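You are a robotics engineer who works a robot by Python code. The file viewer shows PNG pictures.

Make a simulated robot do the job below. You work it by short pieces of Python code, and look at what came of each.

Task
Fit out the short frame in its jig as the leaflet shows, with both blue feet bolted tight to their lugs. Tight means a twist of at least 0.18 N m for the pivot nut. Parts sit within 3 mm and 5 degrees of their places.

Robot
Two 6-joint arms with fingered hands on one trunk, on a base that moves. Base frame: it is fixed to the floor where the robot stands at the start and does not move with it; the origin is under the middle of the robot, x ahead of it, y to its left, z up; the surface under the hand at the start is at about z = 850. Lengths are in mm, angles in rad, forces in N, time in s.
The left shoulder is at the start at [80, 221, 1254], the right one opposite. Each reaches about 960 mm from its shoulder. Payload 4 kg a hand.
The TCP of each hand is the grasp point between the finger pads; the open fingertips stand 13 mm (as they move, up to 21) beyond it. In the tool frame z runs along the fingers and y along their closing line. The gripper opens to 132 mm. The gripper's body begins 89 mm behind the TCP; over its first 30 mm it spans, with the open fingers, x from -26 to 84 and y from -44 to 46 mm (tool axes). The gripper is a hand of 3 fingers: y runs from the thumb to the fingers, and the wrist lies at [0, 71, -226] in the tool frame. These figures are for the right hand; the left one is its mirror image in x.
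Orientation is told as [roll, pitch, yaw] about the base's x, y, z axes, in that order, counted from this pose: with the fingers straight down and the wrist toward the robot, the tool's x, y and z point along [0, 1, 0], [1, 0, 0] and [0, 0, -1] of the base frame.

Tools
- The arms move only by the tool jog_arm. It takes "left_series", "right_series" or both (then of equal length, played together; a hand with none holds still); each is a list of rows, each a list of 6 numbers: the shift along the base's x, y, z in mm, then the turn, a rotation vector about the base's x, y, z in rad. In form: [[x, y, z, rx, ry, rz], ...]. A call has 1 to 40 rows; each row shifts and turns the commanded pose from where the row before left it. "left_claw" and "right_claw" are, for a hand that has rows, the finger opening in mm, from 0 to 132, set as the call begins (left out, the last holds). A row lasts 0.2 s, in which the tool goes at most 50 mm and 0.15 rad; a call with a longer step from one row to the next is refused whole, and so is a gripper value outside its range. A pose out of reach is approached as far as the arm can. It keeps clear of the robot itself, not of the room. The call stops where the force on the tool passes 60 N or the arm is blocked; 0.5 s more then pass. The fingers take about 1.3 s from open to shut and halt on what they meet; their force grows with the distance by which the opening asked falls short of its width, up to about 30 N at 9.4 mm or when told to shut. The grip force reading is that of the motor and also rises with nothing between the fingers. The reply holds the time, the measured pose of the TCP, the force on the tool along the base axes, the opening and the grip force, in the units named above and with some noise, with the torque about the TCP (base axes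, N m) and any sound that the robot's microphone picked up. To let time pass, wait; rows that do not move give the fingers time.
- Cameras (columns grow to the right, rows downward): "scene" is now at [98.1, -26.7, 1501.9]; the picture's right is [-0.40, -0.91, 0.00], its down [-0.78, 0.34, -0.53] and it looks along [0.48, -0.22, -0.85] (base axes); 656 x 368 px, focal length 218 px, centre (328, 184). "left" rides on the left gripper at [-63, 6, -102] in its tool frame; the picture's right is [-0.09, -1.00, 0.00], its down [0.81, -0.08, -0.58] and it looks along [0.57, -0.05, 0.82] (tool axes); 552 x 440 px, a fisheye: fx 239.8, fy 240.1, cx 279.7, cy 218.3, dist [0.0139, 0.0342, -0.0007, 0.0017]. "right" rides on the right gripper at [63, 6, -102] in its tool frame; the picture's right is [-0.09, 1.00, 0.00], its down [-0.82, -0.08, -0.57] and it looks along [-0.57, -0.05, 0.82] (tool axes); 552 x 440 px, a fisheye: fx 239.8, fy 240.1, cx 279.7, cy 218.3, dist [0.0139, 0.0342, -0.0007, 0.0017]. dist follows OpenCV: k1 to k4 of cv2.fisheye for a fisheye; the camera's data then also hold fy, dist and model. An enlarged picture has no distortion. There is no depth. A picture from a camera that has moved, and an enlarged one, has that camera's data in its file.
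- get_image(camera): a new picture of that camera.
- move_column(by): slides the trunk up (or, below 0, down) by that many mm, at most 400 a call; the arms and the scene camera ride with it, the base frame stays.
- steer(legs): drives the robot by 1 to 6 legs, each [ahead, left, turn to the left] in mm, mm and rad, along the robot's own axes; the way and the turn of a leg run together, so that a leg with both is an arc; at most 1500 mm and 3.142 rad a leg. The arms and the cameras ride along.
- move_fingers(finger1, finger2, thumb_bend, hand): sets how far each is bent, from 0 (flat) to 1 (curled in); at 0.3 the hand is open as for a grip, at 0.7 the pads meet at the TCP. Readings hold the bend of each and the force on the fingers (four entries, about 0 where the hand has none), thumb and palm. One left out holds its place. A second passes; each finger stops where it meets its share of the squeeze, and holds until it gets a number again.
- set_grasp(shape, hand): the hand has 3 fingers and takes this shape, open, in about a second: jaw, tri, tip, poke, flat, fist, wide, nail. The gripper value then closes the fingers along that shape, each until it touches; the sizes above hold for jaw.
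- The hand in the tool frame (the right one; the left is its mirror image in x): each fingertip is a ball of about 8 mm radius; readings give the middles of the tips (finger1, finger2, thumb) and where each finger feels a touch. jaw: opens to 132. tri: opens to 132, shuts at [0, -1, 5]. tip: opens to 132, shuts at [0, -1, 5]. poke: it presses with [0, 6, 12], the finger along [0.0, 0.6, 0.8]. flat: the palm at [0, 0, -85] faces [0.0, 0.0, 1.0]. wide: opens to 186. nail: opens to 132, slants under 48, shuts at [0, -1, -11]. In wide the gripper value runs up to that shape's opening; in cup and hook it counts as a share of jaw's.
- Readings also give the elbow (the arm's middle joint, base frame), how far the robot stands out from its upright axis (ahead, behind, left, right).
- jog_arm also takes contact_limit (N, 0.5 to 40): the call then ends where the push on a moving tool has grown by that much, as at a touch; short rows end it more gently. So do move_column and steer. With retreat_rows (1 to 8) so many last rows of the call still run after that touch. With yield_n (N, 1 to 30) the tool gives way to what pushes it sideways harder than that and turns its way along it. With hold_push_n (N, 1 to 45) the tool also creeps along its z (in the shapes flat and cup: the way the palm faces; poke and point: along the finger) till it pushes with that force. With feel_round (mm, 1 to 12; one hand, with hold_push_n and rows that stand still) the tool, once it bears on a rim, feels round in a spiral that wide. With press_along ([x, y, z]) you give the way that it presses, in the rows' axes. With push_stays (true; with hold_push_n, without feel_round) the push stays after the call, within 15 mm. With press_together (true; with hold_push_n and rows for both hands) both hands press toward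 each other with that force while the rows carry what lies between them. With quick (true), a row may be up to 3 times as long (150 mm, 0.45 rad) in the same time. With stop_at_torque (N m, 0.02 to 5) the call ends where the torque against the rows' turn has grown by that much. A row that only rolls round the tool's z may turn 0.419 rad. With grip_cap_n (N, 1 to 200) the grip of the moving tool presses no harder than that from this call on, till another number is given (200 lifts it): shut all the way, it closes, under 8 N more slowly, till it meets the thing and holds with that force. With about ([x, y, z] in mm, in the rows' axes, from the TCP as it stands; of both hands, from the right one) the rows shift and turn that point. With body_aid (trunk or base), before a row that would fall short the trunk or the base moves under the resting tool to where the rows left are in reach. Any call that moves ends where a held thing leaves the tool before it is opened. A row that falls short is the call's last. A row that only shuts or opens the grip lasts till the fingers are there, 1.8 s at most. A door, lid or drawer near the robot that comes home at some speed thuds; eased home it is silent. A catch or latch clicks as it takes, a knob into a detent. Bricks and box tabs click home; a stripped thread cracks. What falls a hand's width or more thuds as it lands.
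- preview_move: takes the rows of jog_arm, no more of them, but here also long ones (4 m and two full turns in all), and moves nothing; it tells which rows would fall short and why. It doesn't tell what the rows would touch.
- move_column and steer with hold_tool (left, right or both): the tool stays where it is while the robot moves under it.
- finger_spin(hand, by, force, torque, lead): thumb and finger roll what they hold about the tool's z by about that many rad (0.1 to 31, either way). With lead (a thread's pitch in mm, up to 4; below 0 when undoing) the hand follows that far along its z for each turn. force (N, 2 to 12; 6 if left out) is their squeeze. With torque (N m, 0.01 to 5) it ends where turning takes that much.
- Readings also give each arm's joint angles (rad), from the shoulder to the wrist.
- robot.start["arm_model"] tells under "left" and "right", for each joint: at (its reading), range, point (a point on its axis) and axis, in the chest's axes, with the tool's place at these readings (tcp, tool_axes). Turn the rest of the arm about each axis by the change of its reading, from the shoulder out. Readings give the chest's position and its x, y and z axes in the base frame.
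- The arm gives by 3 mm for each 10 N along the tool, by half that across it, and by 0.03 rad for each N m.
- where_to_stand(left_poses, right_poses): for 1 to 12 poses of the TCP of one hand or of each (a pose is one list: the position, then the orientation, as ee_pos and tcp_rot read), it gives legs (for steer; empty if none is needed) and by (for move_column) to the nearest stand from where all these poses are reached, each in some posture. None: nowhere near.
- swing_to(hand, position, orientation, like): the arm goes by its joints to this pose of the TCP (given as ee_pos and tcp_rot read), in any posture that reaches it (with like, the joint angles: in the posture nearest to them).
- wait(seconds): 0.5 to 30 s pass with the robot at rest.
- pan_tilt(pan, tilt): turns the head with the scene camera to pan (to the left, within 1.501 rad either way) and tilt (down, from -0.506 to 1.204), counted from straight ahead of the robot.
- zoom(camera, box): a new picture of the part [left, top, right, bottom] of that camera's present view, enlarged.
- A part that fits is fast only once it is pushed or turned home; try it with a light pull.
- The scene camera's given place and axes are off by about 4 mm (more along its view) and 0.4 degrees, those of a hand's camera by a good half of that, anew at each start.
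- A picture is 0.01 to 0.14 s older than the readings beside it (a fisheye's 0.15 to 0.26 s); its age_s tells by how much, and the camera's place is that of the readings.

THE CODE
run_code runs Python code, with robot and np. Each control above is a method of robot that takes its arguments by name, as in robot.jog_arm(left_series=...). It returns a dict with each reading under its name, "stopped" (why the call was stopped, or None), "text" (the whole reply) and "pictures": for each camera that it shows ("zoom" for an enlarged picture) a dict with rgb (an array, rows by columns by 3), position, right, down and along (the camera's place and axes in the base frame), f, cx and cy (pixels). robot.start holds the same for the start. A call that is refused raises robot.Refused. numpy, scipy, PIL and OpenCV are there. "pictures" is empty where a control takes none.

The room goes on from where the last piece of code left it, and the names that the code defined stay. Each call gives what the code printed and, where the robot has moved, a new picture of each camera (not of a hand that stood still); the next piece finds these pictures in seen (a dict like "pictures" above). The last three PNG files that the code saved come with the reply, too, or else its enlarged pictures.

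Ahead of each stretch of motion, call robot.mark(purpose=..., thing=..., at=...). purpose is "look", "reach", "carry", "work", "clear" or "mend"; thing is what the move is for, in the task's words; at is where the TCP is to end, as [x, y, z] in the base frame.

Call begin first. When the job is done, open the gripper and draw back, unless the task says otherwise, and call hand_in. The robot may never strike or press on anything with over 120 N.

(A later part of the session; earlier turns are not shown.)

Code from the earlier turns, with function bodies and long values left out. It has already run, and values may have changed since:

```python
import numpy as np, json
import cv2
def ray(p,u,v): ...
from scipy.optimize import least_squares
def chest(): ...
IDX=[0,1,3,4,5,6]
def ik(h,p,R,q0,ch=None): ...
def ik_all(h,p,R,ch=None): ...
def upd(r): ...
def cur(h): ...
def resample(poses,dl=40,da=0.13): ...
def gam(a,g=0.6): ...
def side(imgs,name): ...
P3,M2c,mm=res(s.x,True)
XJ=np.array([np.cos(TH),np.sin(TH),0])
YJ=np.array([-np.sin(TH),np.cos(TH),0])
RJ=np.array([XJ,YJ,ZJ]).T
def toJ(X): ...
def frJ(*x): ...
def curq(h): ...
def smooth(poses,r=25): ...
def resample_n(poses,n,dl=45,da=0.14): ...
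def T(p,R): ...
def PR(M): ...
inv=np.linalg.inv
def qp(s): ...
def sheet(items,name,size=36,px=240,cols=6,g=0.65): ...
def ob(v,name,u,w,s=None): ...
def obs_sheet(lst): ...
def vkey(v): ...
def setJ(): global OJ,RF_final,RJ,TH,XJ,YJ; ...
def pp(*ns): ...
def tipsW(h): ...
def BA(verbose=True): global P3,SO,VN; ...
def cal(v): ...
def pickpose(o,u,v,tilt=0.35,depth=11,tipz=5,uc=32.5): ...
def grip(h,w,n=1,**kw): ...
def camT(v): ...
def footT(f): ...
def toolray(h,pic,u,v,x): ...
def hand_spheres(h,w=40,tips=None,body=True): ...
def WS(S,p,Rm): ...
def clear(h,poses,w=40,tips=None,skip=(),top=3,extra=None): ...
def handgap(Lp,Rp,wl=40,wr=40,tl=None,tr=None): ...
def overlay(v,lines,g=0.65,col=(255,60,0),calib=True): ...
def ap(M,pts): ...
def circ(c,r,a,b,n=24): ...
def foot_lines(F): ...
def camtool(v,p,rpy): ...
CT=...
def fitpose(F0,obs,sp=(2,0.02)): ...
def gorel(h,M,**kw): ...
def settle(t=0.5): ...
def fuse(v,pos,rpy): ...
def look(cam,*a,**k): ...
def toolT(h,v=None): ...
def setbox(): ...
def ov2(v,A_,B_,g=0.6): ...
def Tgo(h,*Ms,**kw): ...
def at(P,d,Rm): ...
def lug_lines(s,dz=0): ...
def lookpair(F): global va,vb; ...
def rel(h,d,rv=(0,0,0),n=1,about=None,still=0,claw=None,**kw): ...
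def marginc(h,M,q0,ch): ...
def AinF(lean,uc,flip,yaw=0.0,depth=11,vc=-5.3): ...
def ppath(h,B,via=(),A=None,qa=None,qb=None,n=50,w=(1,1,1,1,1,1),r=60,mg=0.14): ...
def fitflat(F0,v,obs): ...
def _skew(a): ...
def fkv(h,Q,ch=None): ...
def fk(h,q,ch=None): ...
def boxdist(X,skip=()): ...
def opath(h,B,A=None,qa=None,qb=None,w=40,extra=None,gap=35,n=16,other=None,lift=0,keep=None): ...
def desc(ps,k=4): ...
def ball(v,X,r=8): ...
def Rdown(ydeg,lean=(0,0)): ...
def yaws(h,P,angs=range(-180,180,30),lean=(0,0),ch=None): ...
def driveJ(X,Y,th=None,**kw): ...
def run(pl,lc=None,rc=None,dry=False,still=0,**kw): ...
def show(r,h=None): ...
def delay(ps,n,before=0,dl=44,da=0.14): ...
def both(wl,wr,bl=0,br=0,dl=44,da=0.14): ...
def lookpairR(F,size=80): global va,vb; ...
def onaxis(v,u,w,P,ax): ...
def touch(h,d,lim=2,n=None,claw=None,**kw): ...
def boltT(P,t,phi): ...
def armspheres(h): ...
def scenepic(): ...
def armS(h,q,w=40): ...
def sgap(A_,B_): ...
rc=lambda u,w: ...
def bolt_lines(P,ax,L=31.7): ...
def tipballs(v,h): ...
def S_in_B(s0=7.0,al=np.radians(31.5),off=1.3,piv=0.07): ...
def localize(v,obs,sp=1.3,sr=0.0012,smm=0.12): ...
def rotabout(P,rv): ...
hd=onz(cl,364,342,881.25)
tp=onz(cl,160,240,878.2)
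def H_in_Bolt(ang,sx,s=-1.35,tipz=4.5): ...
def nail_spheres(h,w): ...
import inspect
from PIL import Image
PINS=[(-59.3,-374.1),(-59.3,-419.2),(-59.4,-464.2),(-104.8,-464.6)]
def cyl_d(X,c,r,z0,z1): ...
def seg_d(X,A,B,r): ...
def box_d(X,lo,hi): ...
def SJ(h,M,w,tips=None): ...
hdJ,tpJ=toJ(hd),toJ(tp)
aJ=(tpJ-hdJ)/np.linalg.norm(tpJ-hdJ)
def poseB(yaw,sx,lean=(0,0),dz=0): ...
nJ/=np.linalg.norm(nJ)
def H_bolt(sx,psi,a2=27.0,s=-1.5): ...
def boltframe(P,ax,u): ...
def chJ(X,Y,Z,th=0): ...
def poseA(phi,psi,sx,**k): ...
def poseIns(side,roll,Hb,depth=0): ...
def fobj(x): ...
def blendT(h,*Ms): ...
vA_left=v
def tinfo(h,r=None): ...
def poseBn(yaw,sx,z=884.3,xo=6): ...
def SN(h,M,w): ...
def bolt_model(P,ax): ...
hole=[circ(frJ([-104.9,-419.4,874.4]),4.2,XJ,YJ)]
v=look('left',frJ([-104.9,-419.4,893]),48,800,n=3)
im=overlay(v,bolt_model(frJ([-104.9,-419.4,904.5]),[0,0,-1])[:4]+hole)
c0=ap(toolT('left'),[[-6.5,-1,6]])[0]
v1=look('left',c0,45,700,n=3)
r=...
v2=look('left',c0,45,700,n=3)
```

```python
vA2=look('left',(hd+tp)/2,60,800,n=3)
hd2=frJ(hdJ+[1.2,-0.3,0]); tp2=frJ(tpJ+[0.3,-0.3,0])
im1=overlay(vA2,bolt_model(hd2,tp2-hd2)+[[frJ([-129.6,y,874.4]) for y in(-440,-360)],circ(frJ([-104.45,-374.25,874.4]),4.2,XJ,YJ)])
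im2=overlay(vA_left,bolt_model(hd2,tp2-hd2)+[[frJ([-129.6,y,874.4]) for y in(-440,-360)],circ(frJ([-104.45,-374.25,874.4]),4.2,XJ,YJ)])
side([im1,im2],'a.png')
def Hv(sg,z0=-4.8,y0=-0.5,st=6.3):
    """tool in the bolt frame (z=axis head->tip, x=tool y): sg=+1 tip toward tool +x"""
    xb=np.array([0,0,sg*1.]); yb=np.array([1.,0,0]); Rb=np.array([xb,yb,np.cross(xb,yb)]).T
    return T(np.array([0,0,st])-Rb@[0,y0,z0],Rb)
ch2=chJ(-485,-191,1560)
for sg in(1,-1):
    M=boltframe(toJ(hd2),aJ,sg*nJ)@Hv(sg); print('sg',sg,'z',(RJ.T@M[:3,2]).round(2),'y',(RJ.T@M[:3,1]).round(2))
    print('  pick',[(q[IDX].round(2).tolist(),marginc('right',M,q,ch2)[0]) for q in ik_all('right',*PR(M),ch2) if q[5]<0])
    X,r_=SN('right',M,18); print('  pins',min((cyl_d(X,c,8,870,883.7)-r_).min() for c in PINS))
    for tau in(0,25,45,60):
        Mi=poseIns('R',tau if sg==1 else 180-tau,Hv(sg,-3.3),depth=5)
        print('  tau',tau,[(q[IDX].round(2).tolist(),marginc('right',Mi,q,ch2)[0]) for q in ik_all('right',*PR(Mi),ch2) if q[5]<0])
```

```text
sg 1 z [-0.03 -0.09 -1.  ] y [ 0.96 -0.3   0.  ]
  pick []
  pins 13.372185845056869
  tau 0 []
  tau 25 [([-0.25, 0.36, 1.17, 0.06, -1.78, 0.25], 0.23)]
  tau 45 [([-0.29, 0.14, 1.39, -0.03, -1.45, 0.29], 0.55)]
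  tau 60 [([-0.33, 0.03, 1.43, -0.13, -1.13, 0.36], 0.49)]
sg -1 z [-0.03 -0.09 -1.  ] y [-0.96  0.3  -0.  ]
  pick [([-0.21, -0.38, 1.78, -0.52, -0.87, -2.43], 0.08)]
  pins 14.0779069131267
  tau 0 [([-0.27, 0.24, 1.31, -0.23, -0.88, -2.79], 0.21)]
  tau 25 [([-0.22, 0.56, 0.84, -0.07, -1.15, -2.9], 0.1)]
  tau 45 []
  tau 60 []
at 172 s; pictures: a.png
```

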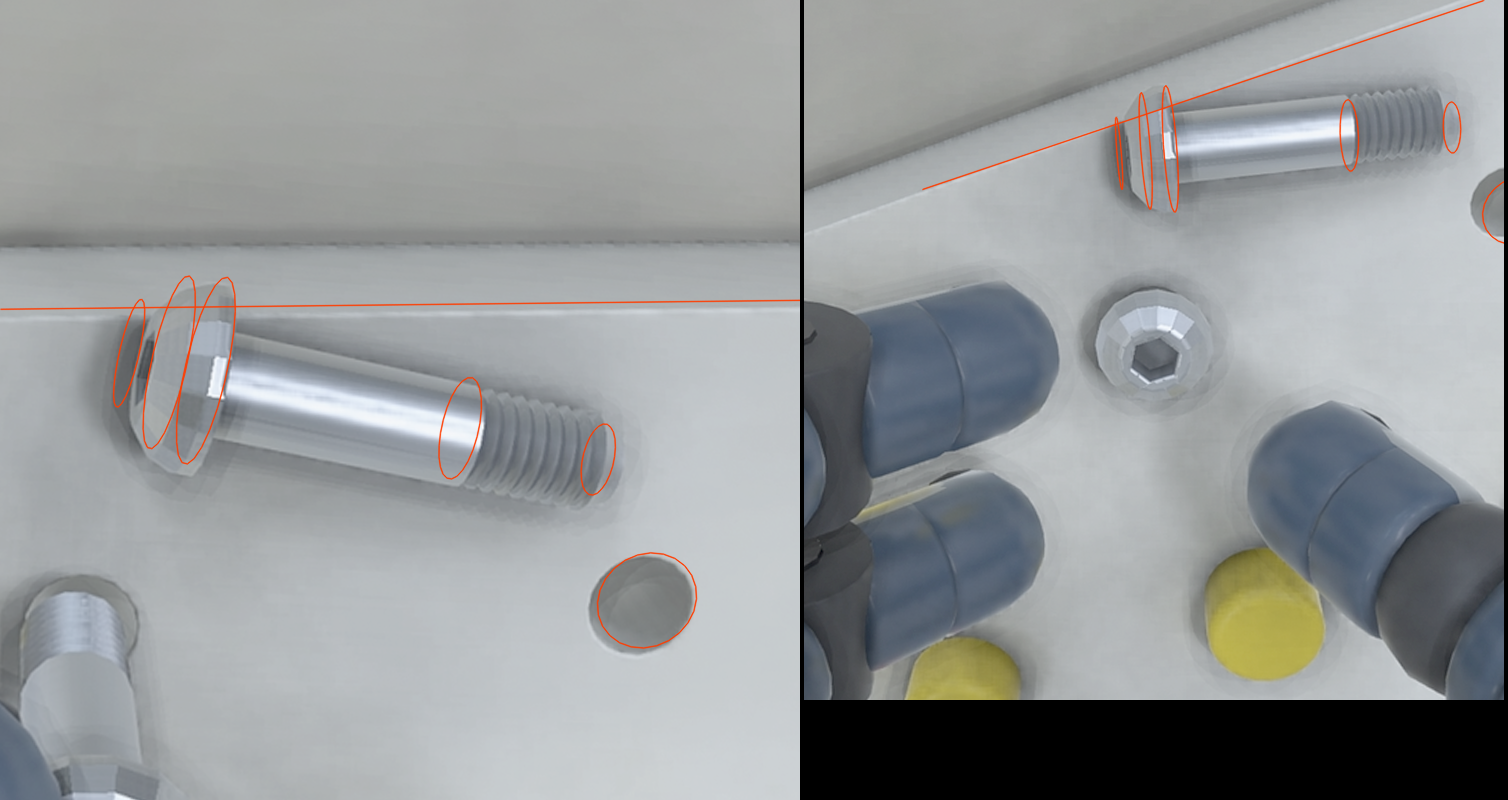

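```python
hdJ=np.array([-126.5,-410.5,881.2]); tpJ=np.array([-117.9,-380.1,878.2]); aJ=(tpJ-hdJ)/np.linalg.norm(tpJ-hdJ); nJ=np.cross(aJ,[0,0,1]); nJ/=np.linalg.norm(nJ); vJ=np.cross(nJ,aJ)
hd,tp=frJ(hdJ),frJ(tpJ)
def bolt_model(P,ax):
    P=np.array(P,float); ax=np.array(ax,float); ax=ax/np.linalg.norm(ax); a=np.cross(ax,[0.3,0.2,0.5]);a/=np.linalg.norm(a);b=np.cross(ax,a)
    return [circ(P,6.85,a,b),circ(P-ax*2.2,6.3,a,b),circ(P-ax*4.6,3.7,a,b),circ(P+ax*20.2,3.9,a,b),circ(P+ax*31.5,2.9,a,b)]
def poseAv(phi,**k):
    ph=np.radians(phi); return boltframe(hdJ,aJ,nJ*np.cos(ph)+vJ*np.sin(ph))@Hv(1,**k)
for Z in(1540,1560,1580):
    ch=chJ(-485,-191,Z)
    for phi in(10,15,20,25):
        M=poseAv(phi); Mu=T(M[:3,3]+[0,0,30],M[:3,:3]); print(Z,phi,marginc('right',M,[0,-0.3,0,2,0.2,-1.8,0.3],ch),marginc('right',Mu,[0,-0.3,0,2,0.2,-1.8,0.3],ch)[0])
    print('  ins',marginc('right',poseIns('R',45,Hv(1,-3.3),5),[-0.29,0.14,0,1.39,0,-1.45,0.29],ch))
```

```text
1540 10 (-0.36, [-0.06, -0.17, 0.0, 1.69, 0.09, -2.01, 0.39]) -1.11
1540 15 (0.04, [-0.08, -0.2, 0.0, 1.73, 0.07, -1.97, 0.39]) -0.38
1540 20 (0.13, [-0.11, -0.25, 0.0, 1.77, 0.05, -1.88, 0.41]) 0.04
1540 25 (0.16, [-0.13, -0.3, 0.0, 1.81, 0.02, -1.78, 0.43]) 0.14
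  ins (0.49, [-0.29, 0.14, 0.0, 1.46, -0.03, -1.51, 0.29])
1560 10 (0.02, [-0.06, -0.14, 0.0, 1.61, 0.09, -1.99, 0.38]) -0.62
1560 15 (0.1, [-0.08, -0.19, 0.0, 1.66, 0.07, -1.91, 0.39]) 0.01
1560 20 (0.19, [-0.11, -0.24, 0.0, 1.7, 0.04, -1.82, 0.4]) 0.1
1560 25 (0.17, [-0.13, -0.29, 0.0, 1.74, 0.02, -1.73, 0.42]) 0.15
  ins (0.55, [-0.29, 0.14, 0.0, 1.39, -0.03, -1.45, 0.29])
1580 10 (0.08, [-0.06, -0.13, 0.0, 1.54, 0.09, -1.93, 0.37]) -0.1
1580 15 (0.16, [-0.08, -0.18, 0.0, 1.59, 0.07, -1.85, 0.38]) 0.07
1580 20 (0.23, [-0.11, -0.23, 0.0, 1.63, 0.04, -1.76, 0.4]) 0.16
1580 25 (0.18, [-0.13, -0.28, 0.0, 1.67, 0.02, -1.67, 0.42]) 0.16
  ins (0.61, [-0.29, 0.15, 0.0, 1.32, -0.03, -1.39, 0.29])
at 172 s; pictures: none, as the robot has not moved
```

```python
r=robot.move_column(by=80); show(r); tinfo('left',r)
assert not r['stopped']
r=robot.set_grasp(shape='nail',hand='right'); show(r,'right'); tinfo('left',r)
boltL=np.array([[-6.5,0,z_,5] for z_ in(5,15,27)],float)
PL=(frJ([-10,10,1050]),Rdown(-100))
for Pz in(1030,1060):
  for yw in(-100,-115,-130): print(Pz,yw,marginc('left',T(frJ([-10,10,Pz]),Rdown(yw)),curq('left'),chest()))
```

```text
t=173.9 stop=None
 left J[-98.6, -422.7, 985.6] F(J)[1.5, 0.0, -0.2] T(J)[0.04, 0.01, 0.0] w 0.0 gf 5.3 q [-1.06, 0.7, 0.68, -0.45, -1.92, -0.73]
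 right J[106.7, -665.0, 1303.3] F(J)[-0.3, -0.5, 1.2] T(J)[0.01, 0.01, -0.01] w 20.9 gf 0.1 q [0.88, 0.34, 1.61, 1.07, -1.54, -1.41]
  tipsJ [[-112.7, -430.2, 997.2], [-88.0, -430.0, 997.2], [-97.8, -413.7, 997.4]] TCP [ -99.  -422.8  985.9]
   ['left_touch: [[-8.4, 4.1, -4.8], -, [-3.2, -4.2, -6.9]]'] tips [[-12.2, 9.7, -11.3], [12.1, 5.1, -11.4], [-0.4, -9.2, -11.5]] F [4.8, 0.1, 0.0, 0.1, 2.7, 0.0]
t=174.8 stop=None
 right J[107.1, -664.9, 1304.5] F(J)[0.5, 0.7, 0.1] T(J)[-0.02, 0.02, -0.01] w 130.5 gf 0.0 q [0.88, 0.34, 1.61, 1.07, -1.54, -1.41]
  tipsJ [[-112.9, -430.1, 997.3], [-88.2, -429.8, 997.3], [-98.0, -413.6, 997.5]] TCP [ -99.2 -422.7  986. ]
   ['left_touch: [[-8.4, 4.1, -5.2], -, [-4.2, -4.9, -6.7]]'] tips [[-12.2, 9.7, -11.3], [12.1, 5.1, -11.4], [-0.4, -9.2, -11.5]] F [4.8, 0.0, 0.1, 0.0, 2.7, 0.0]
1030 -100 (0.2, [-0.23, 0.05, 0.0, 1.78, -0.72, -1.8, -1.7])
1030 -115 (0.36, [-0.23, 0.0, 0.0, 1.84, -0.68, -1.64, -1.9])
1030 -130 (0.42, [-0.21, -0.04, 0.0, 1.89, -0.6, -1.49, -2.12])
1060 -100 (0.14, [-0.23, 0.06, 0.0, 1.85, -0.73, -1.87, -1.76])
1060 -115 (0.3, [-0.22, 0.02, 0.0, 1.91, -0.68, -1.71, -1.96])
1060 -130 (0.43, [-0.21, -0.03, 0.0, 1.96, -0.6, -1.56, -2.17])
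at 175 s; pictures: scene, right, left
```

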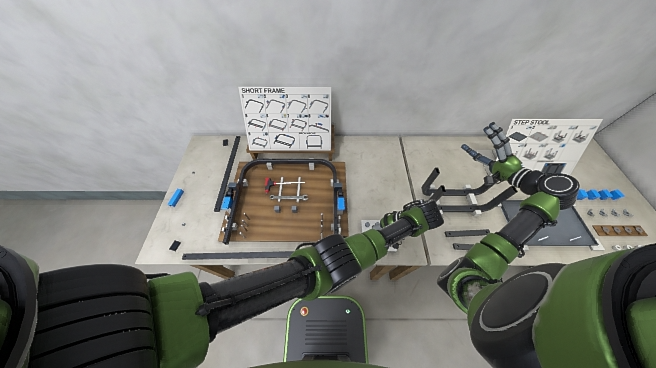

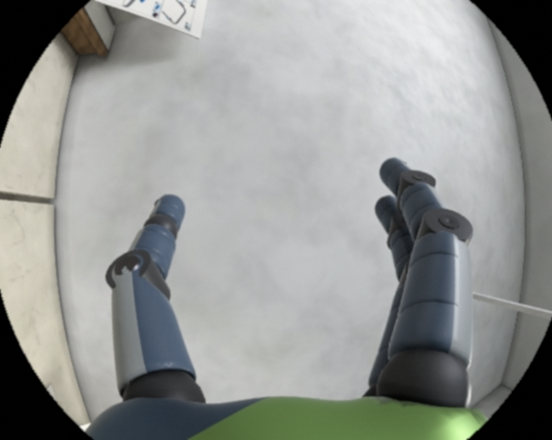

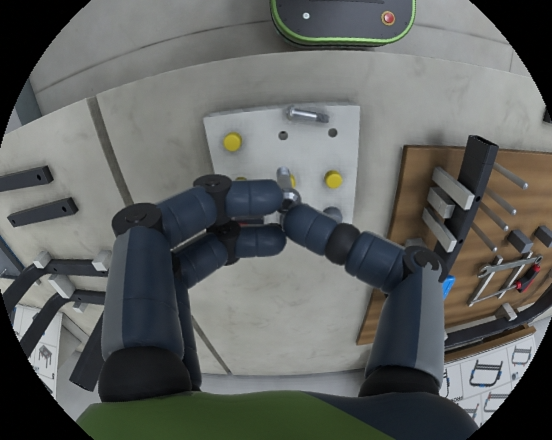

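```python
def qseq(h,ps):
    q=curq(h); out=[]
    for p_ in ps: q=ik(h,*p_,q)[0]; out.append(q)
    return out
def gaps(pl,wl=20,wr=40):
    return [round(sgap(armS('left',a,wl),armS('right',b,wr))) for a,b in zip(qseq('left',pl['left']),qseq('right',pl['right']))]
def ease(ps,dl,da,ramp=3):
    """resample with soft start and stop"""
    n0=len(resample(ps,dl,da))-1; n=n0+ramp
    w=np.minimum(1,np.minimum(np.arange(1,n+1),np.arange(n,0,-1))/(ramp+1.)); s=np.r_[0,np.cumsum(w)]/w.sum()
    fine=resample_n(ps,200,dl,da); return [fine[int(round(x*200))] for x in s]
def sched(**k):
    """k: hand=(poses,delay rows)"""
    n=max(len(p)-1+d for p,d in k.values()); return {h:[p[0]]*d+list(p)+[p[-1]]*(n+1-len(p)-d) for h,(p,d) in k.items()}
PL=(frJ([-10,10,1030]),Rdown(-115))
wl=ease(smooth([cur('left'),(frJ([-70,-300,1022]),Rdown(-110)),PL],60),36,0.1)
MA=poseAv(18); MA1=T(MA[:3,3]-MA[:3,2]*22,MA[:3,:3]); MA2=T(MA[:3,3]-MA[:3,2]*50,MA[:3,:3])
w1=opath('right',PR(MA2),qb=np.array([-0.1,-0.2,0,1.7,0.05,-1.85,0.4]),w=40)
wr=ease(w1+[PR(MA1)],44,0.14,2)
pl=sched(left=(wl,0),right=(wr,5))
print(len(wl),len(wr),gaps(pl)); clear('left',pl['left'],0,extra=boltL); clear('right',pl['right'],30)
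run(pl,rc=18,dry=True)
```

```text
17 18 [64, 70, 79, 91, 111, 135, 159, 184, 208, 230, 250, 267, 281, 292, 286, 283, 282, 284, 289, 271, 240, 237, 242]
 clear left [('stopsR', (60.5, 7, 55)), ('pinsR', (62.2, 9, 55)), ('plate', (62.7, 0, 55))]
 clear right [('plate', (-0.7, 22, 0)), ('table', (27.2, 22, 28)), ('tubeR', (92.0, 22, 49))]
 left: 22 rows, ik err 0.0299, margins [0.81 0.46 0.63 2.14 0.   1.1 ], end q [-0.23  0.    0.    1.84 -0.68 -1.64 -1.9 ], elbow zmin 1201
 right: 22 rows, ik err 0.0000, margins [0.99 0.19 0.55 1.8  0.07 1.59], end q [-0.11 -0.24  0.    1.72  0.06 -1.87  0.41], elbow zmin 1198
['left hand would fall short: row 4, 5, 6 (row 4: joint 5 at its end (1 is at the shoulder); short by 31.0 mm and 0.035 rad; another posture of the arm reaches the last pose; with body_aid the robot looks for a place from which the rows are in reach)']
at 175 s; pictures: scene
```

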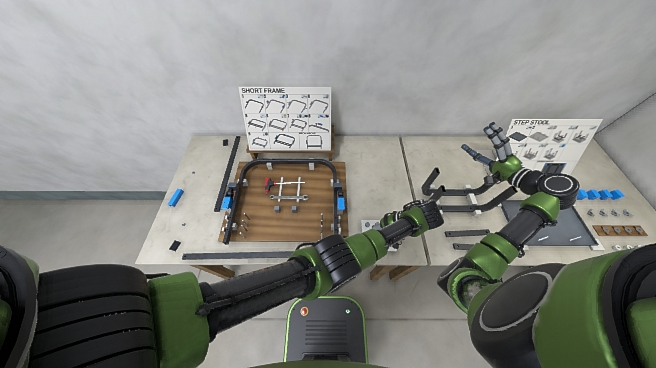

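```python
PL=(frJ([-10,10,1020]),Rdown(-135))
wl=ease(smooth([cur('left'),(frJ([-80,-360,1000]),Rdown(-122)),(frJ([-55,-250,1012]),Rdown(-135)),PL],40),36,0.1)
pl=sched(left=(wl,0),right=(wr,4))
print(len(wl),len(wr),min(gaps(pl))); clear('left',pl['left'],0,extra=boltL)
robot.mark(purpose='reach',thing='bolt (lying on the plate)',at=MA[:3,3].round().tolist())
r=run(pl,rc=18,still=1)
tinfo('left',r); tinfo('right',r)
v=look('right',(hd+tp)/2,70,800,n=3)
edge=[[frJ([-129.6,y,874.4]) for y in(-440,-360)],circ(frJ([-104.45,-374.25,874.4]),4.2,XJ,YJ),circ(frJ([-104.9,-419.4,874.4]),4.2,XJ,YJ)]
Image.fromarray(overlay(v,bolt_model(hd,tp-hd)+edge+tipballs(v,'right'))).save('a.png')
```

```text
19 18 64
 clear left [('stopsR', (49.3, 9, 55)), ('pinsR', (51.4, 11, 55)), ('tubeR', (56.5, 9, 55))]
 left: 21 rows, ik err 0.0000, margins [0.81 0.4  0.63 2.16 0.08 0.82], end q [-0.2  -0.06  0.    1.88 -0.57 -1.41 -2.18], elbow zmin 1200
 right: 21 rows, ik err 0.0000, margins [0.99 0.19 0.55 1.8  0.07 1.59], end q [-0.11 -0.24  0.    1.72  0.06 -1.87  0.41], elbow zmin 1198
t=180.2 stop=None
 left J[-10.4, 11.8, 1020.9] F(J)[0.5, 0.2, 0.6] T(J)[0.01, -0.01, -0.02] w 0.0 gf 4.8 q [-0.21, -0.06, 1.89, -0.57, -1.42, -2.18]
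 right J[-129.7, -400.4, 895.9] F(J)[-0.0, -0.5, -0.4] T(J)[0.02, -0.01, 0.02] w 18.1 gf 0.0 q [-0.11, -0.25, 1.72, 0.06, -1.87, 0.41]
  left J [ -10.4   11.8 1020.9]  miss(J) [-0.4  1.8  0.9] rot miss [-4.  2.  1.]
  right J [-129.7 -400.4  895.9]  miss(J) [-0.7  1.3 -1.1] rot miss [-5.  3.  1.]
  tipsJ [[-24.6, 14.3, 1031.1], [-5.3, -0.1, 1032.3], [-4.3, 18.2, 1032.1]] TCP [ -10.5   11.4 1020.6]
   ['left_touch: [[-8.1, 4.9, -5.3], -, [-2.8, -5.2, -6.5]]'] tips [[-12.0, 7.9, -10.5], [11.8, 4.5, -11.7], [-0.4, -9.2, -11.5]] F [7.1, 0.0, 0.0, 0.0, 4.9, 0.0]
  tipsJ [[-114.8, -389.7, 910.4], [-121.1, -414.2, 913.1], [-150.0, -393.3, 902.5]] TCP [-130.1 -400.   896.4]
   [] tips [[12.6, 16.0, -10.9], [-12.8, 16.6, -10.9], [0.5, -18.1, -12.3]] F [0.1, 0.0, 0.1, 0.0, 0.0, 0.0]
at 180 s; pictures: scene, right, left, a.png
```

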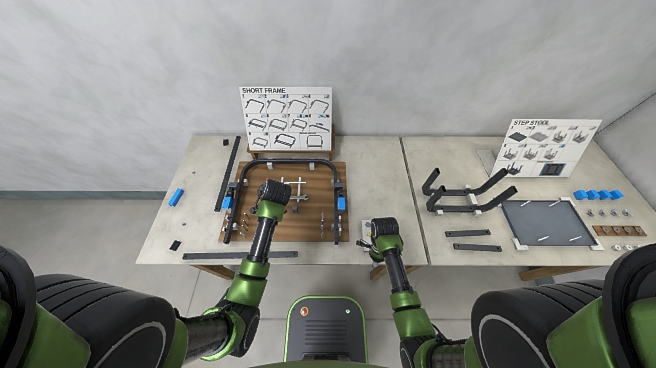

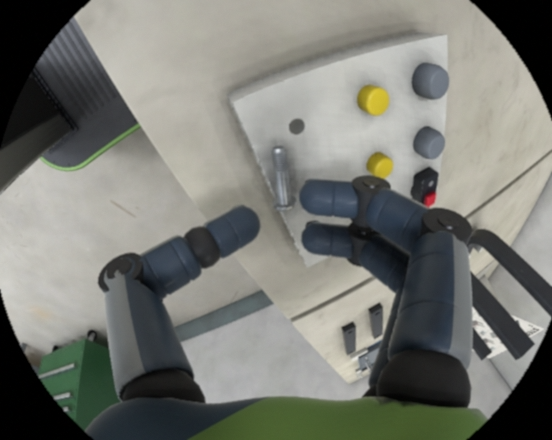

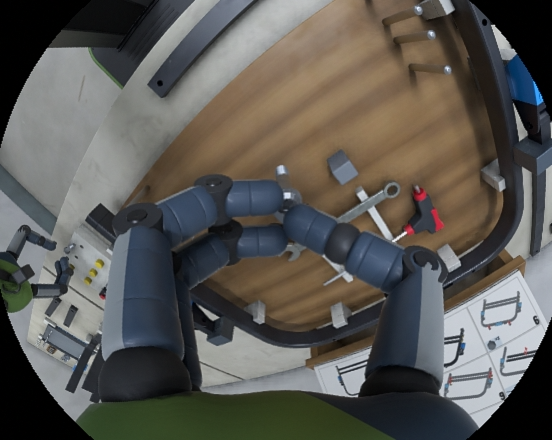

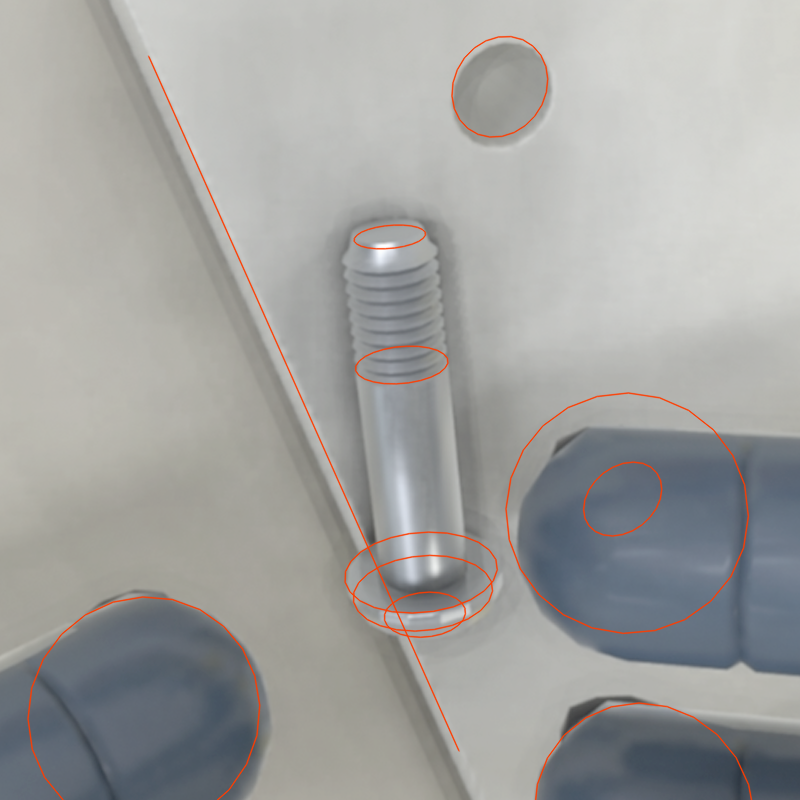

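```python
MA=poseAv(18,z0=-5.0,y0=-2.2,st=6.0)
Tgo('right',MA,dl=7,still=1)
Mt=toolT('right'); print('bolt in tool: head',ap(inv(Mt),[hd]).round(1),'tip',ap(inv(Mt),[tp]).round(1))
v=look('right',(hd+tp)/2,60,800,n=3)
Image.fromarray(overlay(v,bolt_model(hd,tp-hd)+edge+tipballs(v,'right'))).save('a.png')
tinfo('right')
```

```text
right: 4 rows, ik err 0.0000, margins [1.76 0.22 0.85 2.8  0.14 2.59], end q [-0.08 -0.21  0.    1.63  0.05 -1.81  0.38], elbow zmin 1199
t=181.8 stop=None
 right J[-122.3, -406.5, 877.4] F(J)[0.1, -0.8, 0.7] T(J)[0.01, -0.03, 0.03] w 18.1 gf 0.0 q [-0.08, -0.22, 1.64, 0.05, -1.81, 0.37]
  right J [-122.3 -406.5  877.4]  miss(J) [-1.2 -0.   1.3] rot miss [ 8. -4. -0.]
bolt in tool: head [[-5.3 -2.8 -4.2]] tip [[26.4 -2.8 -4. ]]
  tipsJ [[-106.2, -396.5, 891.7], [-112.5, -421.0, 894.2], [-141.3, -400.0, 883.6]] TCP [-121.3 -406.7  877.6]
   [] tips [[12.6, 16.0, -10.9], [-12.8, 16.6, -10.9], [0.5, -18.1, -12.3]] F [0.0, 0.0, 0.0, 0.0, 0.0, 0.0]
at 182 s; pictures: scene, right, a.png
```

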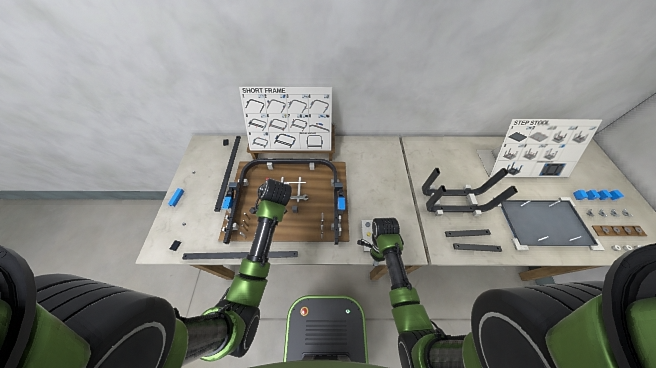

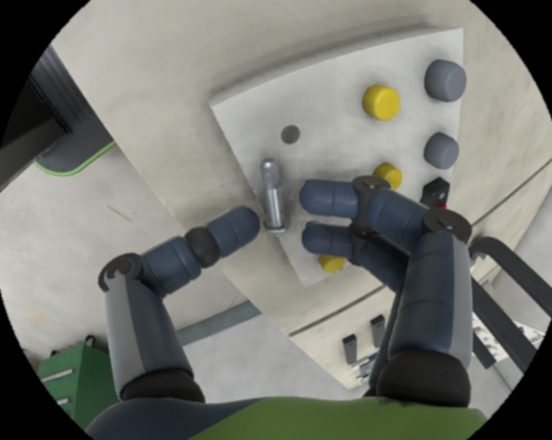

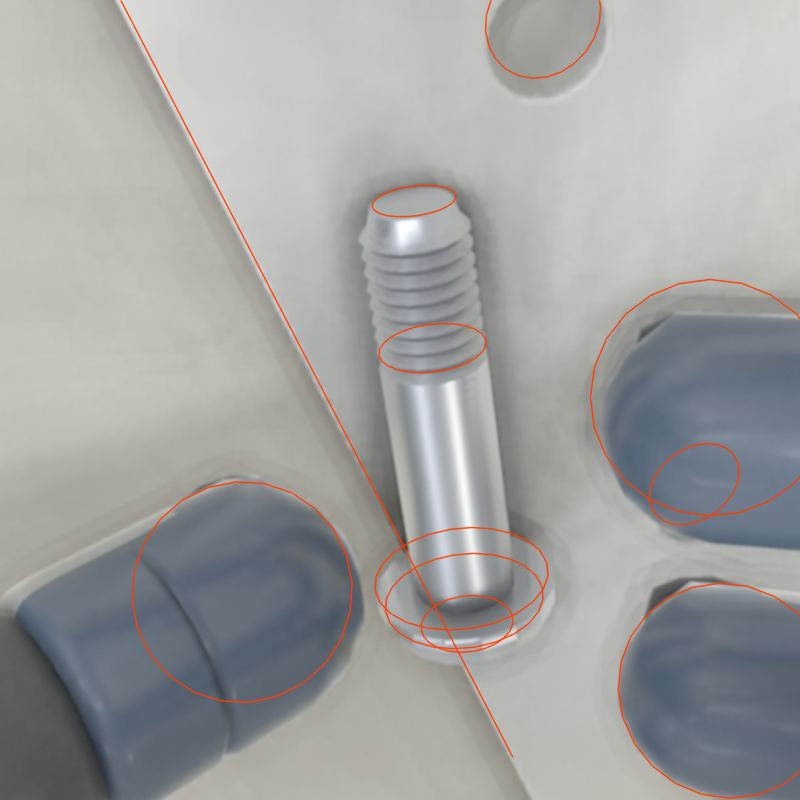

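```python
r=grip('right',0,grip_cap_n=8); tinfo('right',r)
c0=ap(toolT('right'),[[8,0,-4]])[0]
v1=look('right',c0,60,700,n=2)
Image.fromarray(gam(v1['rgb'],0.65)).save('a.png')
```

```text
t=183.5 stop=None
 right J[-120.7, -407.9, 878.2] F(J)[-0.9, -0.6, 2.6] T(J)[-0.0, 0.02, 0.0] w 0.7 gf 8.1 q [-0.07, -0.22, 1.65, 0.05, -1.81, 0.37]
  tips [[11.8, 7.0, -11.6], [-11.7, 11.3, -9.9], [0.0, -9.2, -12.6]] forces [2.5, 4.6, 0.0, 0.0, 6.8, 0.0]
  tipsJ [[-114.5, -396.1, 890.4], [-116.4, -419.9, 892.3], [-132.9, -403.5, 887.4]] TCP [-120.9 -407.7  878.4]
   ['right_touch: [[7.0, 1.5, -4.5], [-7.1, 6.3, -3.3], [-3.0, -5.7, -4.5]]'] tips [[11.8, 7.0, -11.6], [-11.7, 11.3, -9.9], [0.0, -9.2, -12.6]] F [2.5, 4.6, 0.0, 0.0, 6.8, 0.0]
at 184 s; pictures: scene, right, a.png
```

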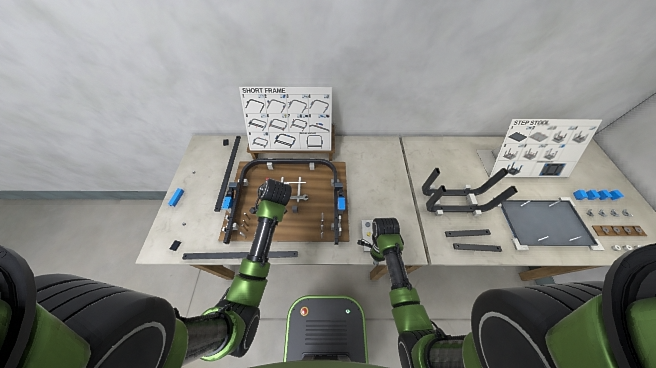

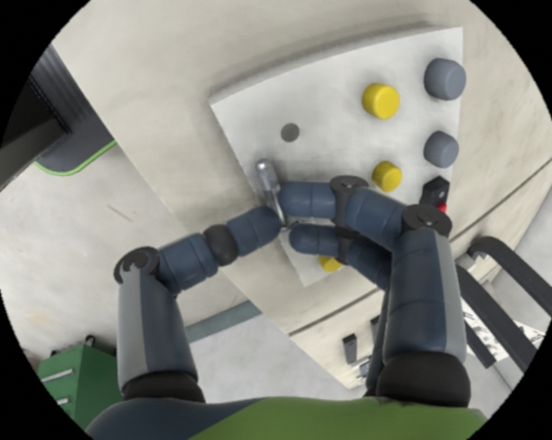

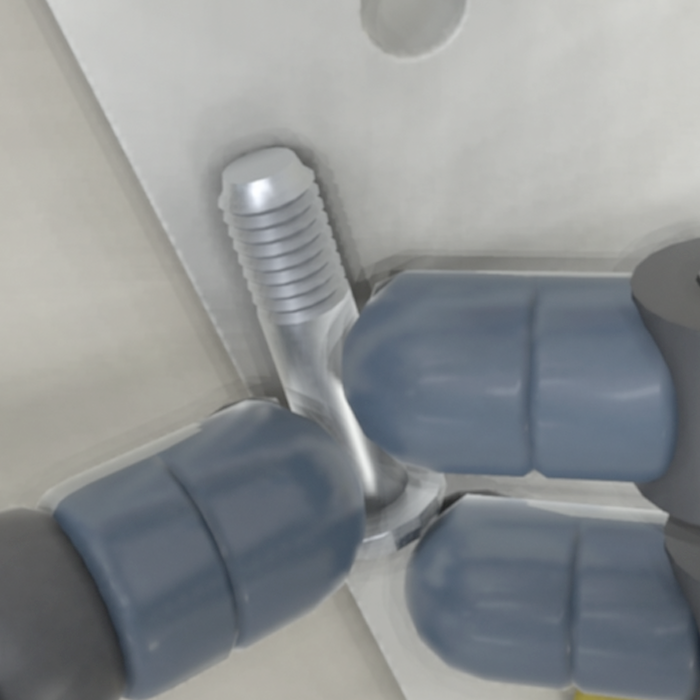

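```python
robot.mark(purpose='carry',thing='bolt for the right lug',at=frJ([112,-290,937]).round().tolist())
r=rel('right',[0,0,14],n=3,still=1); tinfo('right',r)
Mt=toolT('right'); c0=ap(Mt,[[10,-1,-4]])[0]
v1=look('right',c0,48,900,n=4)
Image.fromarray(gam(v1['rgb'],0.65)).save('a.png')
```

```text
t=184.5 stop=None
 right J[-121.9, -407.3, 890.2] F(J)[-0.6, 1.0, 0.3] T(J)[-0.01, 0.02, 0.02] w 0.6 gf 8.0 q [-0.07, -0.23, 1.69, 0.05, -1.85, 0.37]
  J [-121.9 -407.3  890.2] F(J) [-0.6  1.   0.3]
  tipsJ [[-115.7, -394.9, 903.6], [-119.0, -419.7, 904.8], [-133.2, -403.5, 899.1]] TCP [-122.  -407.4  890.5]
   ['right_touch: [[6.9, 1.3, -3.9], [-6.0, 4.7, -3.5], [-1.7, -5.3, -3.9]]'] tips [[12.5, 7.0, -12.7], [-12.3, 10.0, -10.6], [-0.1, -8.6, -11.8]] F [1.4, 4.4, 0.0, 0.1, 6.2, 0.0]
at 185 s; pictures: scene, right, a.png
```

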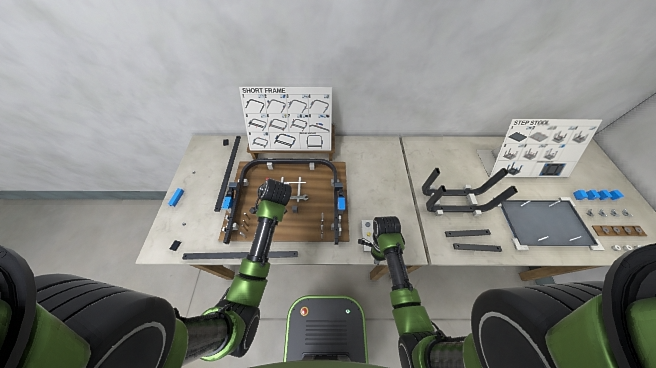

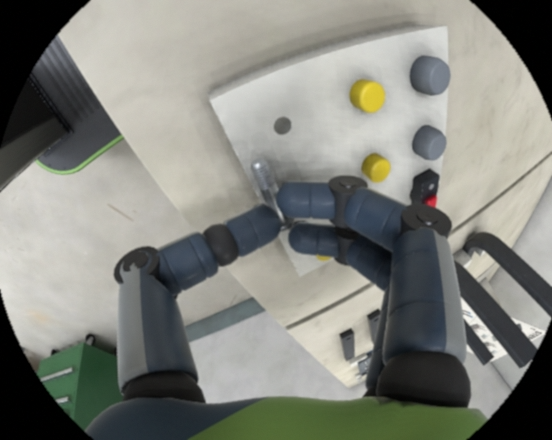

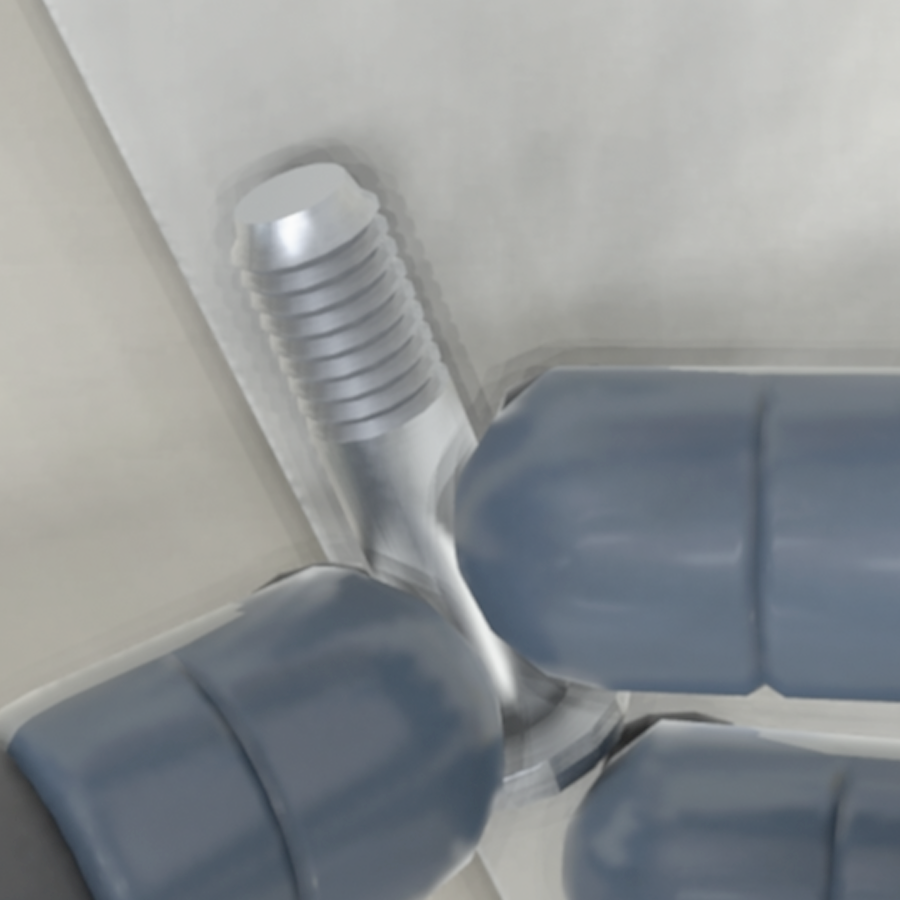

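```python
def ray_circle(o,d,C,ax,r):
    a=np.cross(ax,[0.3,0.2,0.5]);a/=np.linalg.norm(a);b=np.cross(ax,a); t=np.linspace(0,2*np.pi,721)
    P=C+r*(np.cos(t)[:,None]*a+np.sin(t)[:,None]*b)-o; e=P-(P@d)[:,None]*d; n=np.linalg.norm(e,axis=1); i=n.argmin()
    tg=e[(i+1)%720]-e[(i-1)%720]; nn=np.cross(d,tg); nn/=np.linalg.norm(nn); return e[i]@nn
def ray_cyl(o,d,P,ax,r):
    n=np.cross(d,ax); n/=np.linalg.norm(n); return abs((P-o)@n)-r
def fitbolt(P0,ax0,obs,sp=3,sa=0.3,s=0.08,free_len=False):
    """obs: (view(calibrated), kind, s, r, pixels)"""
    ax0=np.array(ax0,float)/np.linalg.norm(ax0); a=np.cross(ax0,[0.3,0.2,0.5]);a/=np.linalg.norm(a);b=np.cross(ax0,a)
    def mk(x): ax=ax0+a*x[3]+b*x[4]; return P0+x[:3],ax/np.linalg.norm(ax)
    rays=[(k,s_,r_,[ray(v_,*p_) for p_ in px],(w[0] if w else s)) for v_,k,s_,r_,px,*w in obs]
    def f(x):
        P,ax=mk(x); r=[]
        for k,s_,r_,rs,w in rays:
            for o,d in rs:
                if k=='c': r.append(ray_circle(o,d,P+ax*s_,ax,r_)/w)
                elif k=='s': r.append(ray_cyl(o,d,P,ax,r_)/w)
                else: e=P+ax*s_-o; r+=list((e-d*(e@d))/w)
        return np.r_[r,x[:3]/sp,x[3:]/sa]
    sol=least_squares(f,np.zeros(5),x_scale=[1,1,1,.03,.03],diff_step=None); C=np.linalg.inv(sol.jac.T@sol.jac)
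    print(' res/sig',sol.fun[:-5].round(1),'\n sd',np.sqrt(np.diag(C)).round(3)); return mk(sol.x)
def bolt_model(P,ax,L=32):
    P=np.array(P,float); ax=np.array(ax,float); ax=ax/np.linalg.norm(ax); a=np.cross(ax,[0.3,0.2,0.5]);a/=np.linalg.norm(a);b=np.cross(ax,a)
    return [circ(P,6.9,a,b),circ(P,3.95,a,b),circ(P-ax*2.2,6.3,a,b),circ(P-ax*4.6,3.7,a,b),circ(P+ax*20,3.95,a,b),circ(P+ax*L,2.95,a,b)]
vAh=v1; MtA=Mt; c1=cal(v1)
obs=[(c1,'c',32,2.95,[(236,213),(255,190),(290,171),(325,163),(345,170),(340,190),(305,210),(265,225),(243,224)]),
     (c1,'c',20,3.95,[(332,441),(360,441),(400,427),(440,400)]),
     (c1,'s',0,3.95,[(330,480),(365,562),(450,385),(476,438)]),
     (c1,'c',0,6.9,[(505,775),(545,765),(590,738),(615,710)]),
     (c1,'c',0,3.95,[(510,738),(545,718),(566,690)]),
     (c1,'c',-2.2,6.3,[(520,803),(556,793),(605,760)],0.2)]
P,ax=fitbolt(ap(Mt,[[-5,1,-4]])[0],Mt[:3,:3]@[1,-0.2,0],obs)
print('in tool: head',ap(inv(Mt),[P]).round(2),'ax',(Mt[:3,:3].T@ax).round(3),'tip',ap(inv(Mt),[P+ax*32]).round(2))
vl=look('left',P+ax*12,90,600,n=3); vs=look('scene',P+ax*12,120,500,n=3)
side([overlay(v1,bolt_model(P,ax)),overlay(vl,bolt_model(P,ax))],'a.png')
```

```text
res/sig [ 1.2  0.2 -0.5 -0.5  1.  -0.8  0.5 -0.8 -0.2  1.8  0.5  0.6 -0.3 -1.  -0.1 -3.1 -0.2  1.7 -1.5 -3.1 -3.5  1.9  2.6  2.7 -0.6 -1.5 -2.1] 
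 sd [0.07 0.17 0.15 0.01 0.01]
in tool: head [[-4.7  -0.26 -3.84]] ax [ 0.97 -0.24 -0.03] tip [[26.38 -7.81 -4.79]]
at 185 s; pictures: a.png
```

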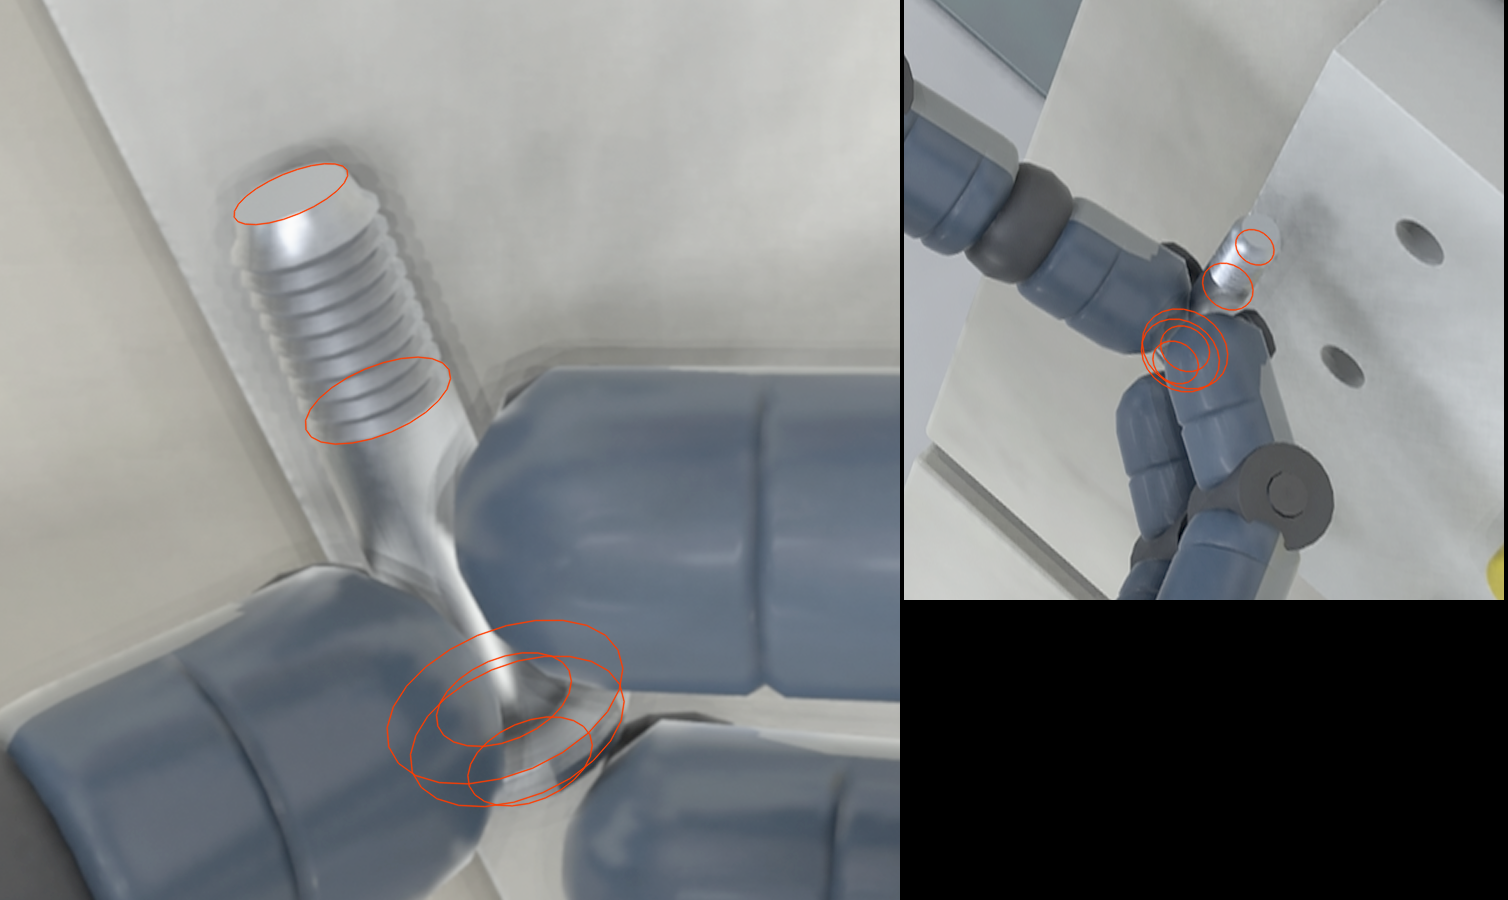

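```python
BoltA_t=(ap(inv(MtA),[P])[0],MtA[:3,:3].T@ax)
pic=robot.get_image(camera='right')['pictures']['right']; pic['cam']='right'
Mraw=T(pic['position'],np.array([pic['right'],pic['down'],pic['along']]).T)@inv(CT['right'])
def onx(u,v_,x):
    o,d=ray(pic,u,v_); o=ap(inv(Mraw),[o])[0]; d=Mraw[:3,:3].T@d; return (o+d*(x-o[0])/d[0]).round(1)
print('thumb',onx(263,223,0),onx(221,243,0),onx(137,263,11)); print('finger',onx(296,200,12),onx(348,183,22),onx(427,217,24))
Image.fromarray(cv2.resize(gam(pic['rgb'][150:420,80:500],0.6),None,fx=3,fy=3,interpolation=cv2.INTER_CUBIC)).save('a.png')
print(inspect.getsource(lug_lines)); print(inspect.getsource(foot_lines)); print({k:np.round(toJ(v_),1).tolist() if np.shape(v_)==(3,) else v_ for k,v_ in P3.items()})
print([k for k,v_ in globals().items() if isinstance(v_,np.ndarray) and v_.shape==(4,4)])
```

```text
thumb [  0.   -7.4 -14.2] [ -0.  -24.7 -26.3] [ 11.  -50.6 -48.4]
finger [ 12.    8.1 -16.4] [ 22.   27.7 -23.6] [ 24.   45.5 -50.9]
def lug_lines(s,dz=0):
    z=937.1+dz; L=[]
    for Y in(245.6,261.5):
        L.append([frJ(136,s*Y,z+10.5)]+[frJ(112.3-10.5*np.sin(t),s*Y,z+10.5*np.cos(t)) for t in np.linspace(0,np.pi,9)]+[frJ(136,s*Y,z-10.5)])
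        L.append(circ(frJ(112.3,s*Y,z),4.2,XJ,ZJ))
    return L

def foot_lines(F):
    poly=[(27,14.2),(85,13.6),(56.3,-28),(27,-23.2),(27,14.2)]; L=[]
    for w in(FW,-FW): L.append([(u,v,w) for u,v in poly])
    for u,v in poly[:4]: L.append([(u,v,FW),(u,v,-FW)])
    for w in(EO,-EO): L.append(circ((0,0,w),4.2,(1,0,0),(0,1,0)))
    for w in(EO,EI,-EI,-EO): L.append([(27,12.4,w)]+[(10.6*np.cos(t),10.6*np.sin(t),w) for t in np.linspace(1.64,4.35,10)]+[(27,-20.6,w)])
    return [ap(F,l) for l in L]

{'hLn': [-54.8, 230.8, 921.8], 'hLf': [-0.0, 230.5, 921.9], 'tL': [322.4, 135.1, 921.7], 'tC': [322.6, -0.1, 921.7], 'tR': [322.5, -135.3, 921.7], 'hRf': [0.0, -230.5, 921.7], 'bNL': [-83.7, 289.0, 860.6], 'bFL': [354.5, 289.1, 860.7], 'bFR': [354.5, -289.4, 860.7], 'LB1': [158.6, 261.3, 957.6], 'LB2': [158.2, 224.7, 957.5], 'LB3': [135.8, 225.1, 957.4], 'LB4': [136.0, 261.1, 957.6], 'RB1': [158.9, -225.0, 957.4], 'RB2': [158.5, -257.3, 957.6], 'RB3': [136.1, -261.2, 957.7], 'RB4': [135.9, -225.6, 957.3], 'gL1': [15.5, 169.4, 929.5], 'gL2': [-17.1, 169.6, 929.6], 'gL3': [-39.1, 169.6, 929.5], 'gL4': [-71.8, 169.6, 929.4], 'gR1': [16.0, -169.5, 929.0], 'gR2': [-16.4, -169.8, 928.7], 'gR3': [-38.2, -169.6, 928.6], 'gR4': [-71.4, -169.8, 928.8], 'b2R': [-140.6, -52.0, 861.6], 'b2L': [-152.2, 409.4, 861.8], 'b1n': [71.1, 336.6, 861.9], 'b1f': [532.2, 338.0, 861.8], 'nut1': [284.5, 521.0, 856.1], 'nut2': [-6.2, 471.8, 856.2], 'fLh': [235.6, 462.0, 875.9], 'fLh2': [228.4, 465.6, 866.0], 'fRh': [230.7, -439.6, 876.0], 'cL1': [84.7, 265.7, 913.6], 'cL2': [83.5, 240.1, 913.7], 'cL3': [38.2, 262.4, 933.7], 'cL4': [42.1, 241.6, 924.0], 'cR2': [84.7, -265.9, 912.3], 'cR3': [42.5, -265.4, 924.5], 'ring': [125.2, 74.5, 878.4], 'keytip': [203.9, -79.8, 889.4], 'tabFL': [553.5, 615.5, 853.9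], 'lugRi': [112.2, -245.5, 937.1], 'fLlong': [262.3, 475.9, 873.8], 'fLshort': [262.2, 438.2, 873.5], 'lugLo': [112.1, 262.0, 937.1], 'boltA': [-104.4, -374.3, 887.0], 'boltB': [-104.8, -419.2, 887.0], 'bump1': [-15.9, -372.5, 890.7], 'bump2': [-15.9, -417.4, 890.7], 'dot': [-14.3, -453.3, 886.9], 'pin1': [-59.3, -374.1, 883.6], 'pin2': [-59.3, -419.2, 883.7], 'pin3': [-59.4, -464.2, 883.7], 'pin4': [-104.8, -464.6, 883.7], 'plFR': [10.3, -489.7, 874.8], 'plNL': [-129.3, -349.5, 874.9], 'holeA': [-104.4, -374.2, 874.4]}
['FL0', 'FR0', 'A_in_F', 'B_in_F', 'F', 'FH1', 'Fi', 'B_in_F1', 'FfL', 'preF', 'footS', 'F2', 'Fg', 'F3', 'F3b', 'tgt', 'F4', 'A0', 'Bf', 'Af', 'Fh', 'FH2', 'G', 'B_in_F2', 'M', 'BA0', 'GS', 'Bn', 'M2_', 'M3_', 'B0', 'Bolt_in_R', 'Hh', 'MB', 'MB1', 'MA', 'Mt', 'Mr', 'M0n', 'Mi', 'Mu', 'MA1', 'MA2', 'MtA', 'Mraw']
at 185 s; pictures: a.png
```

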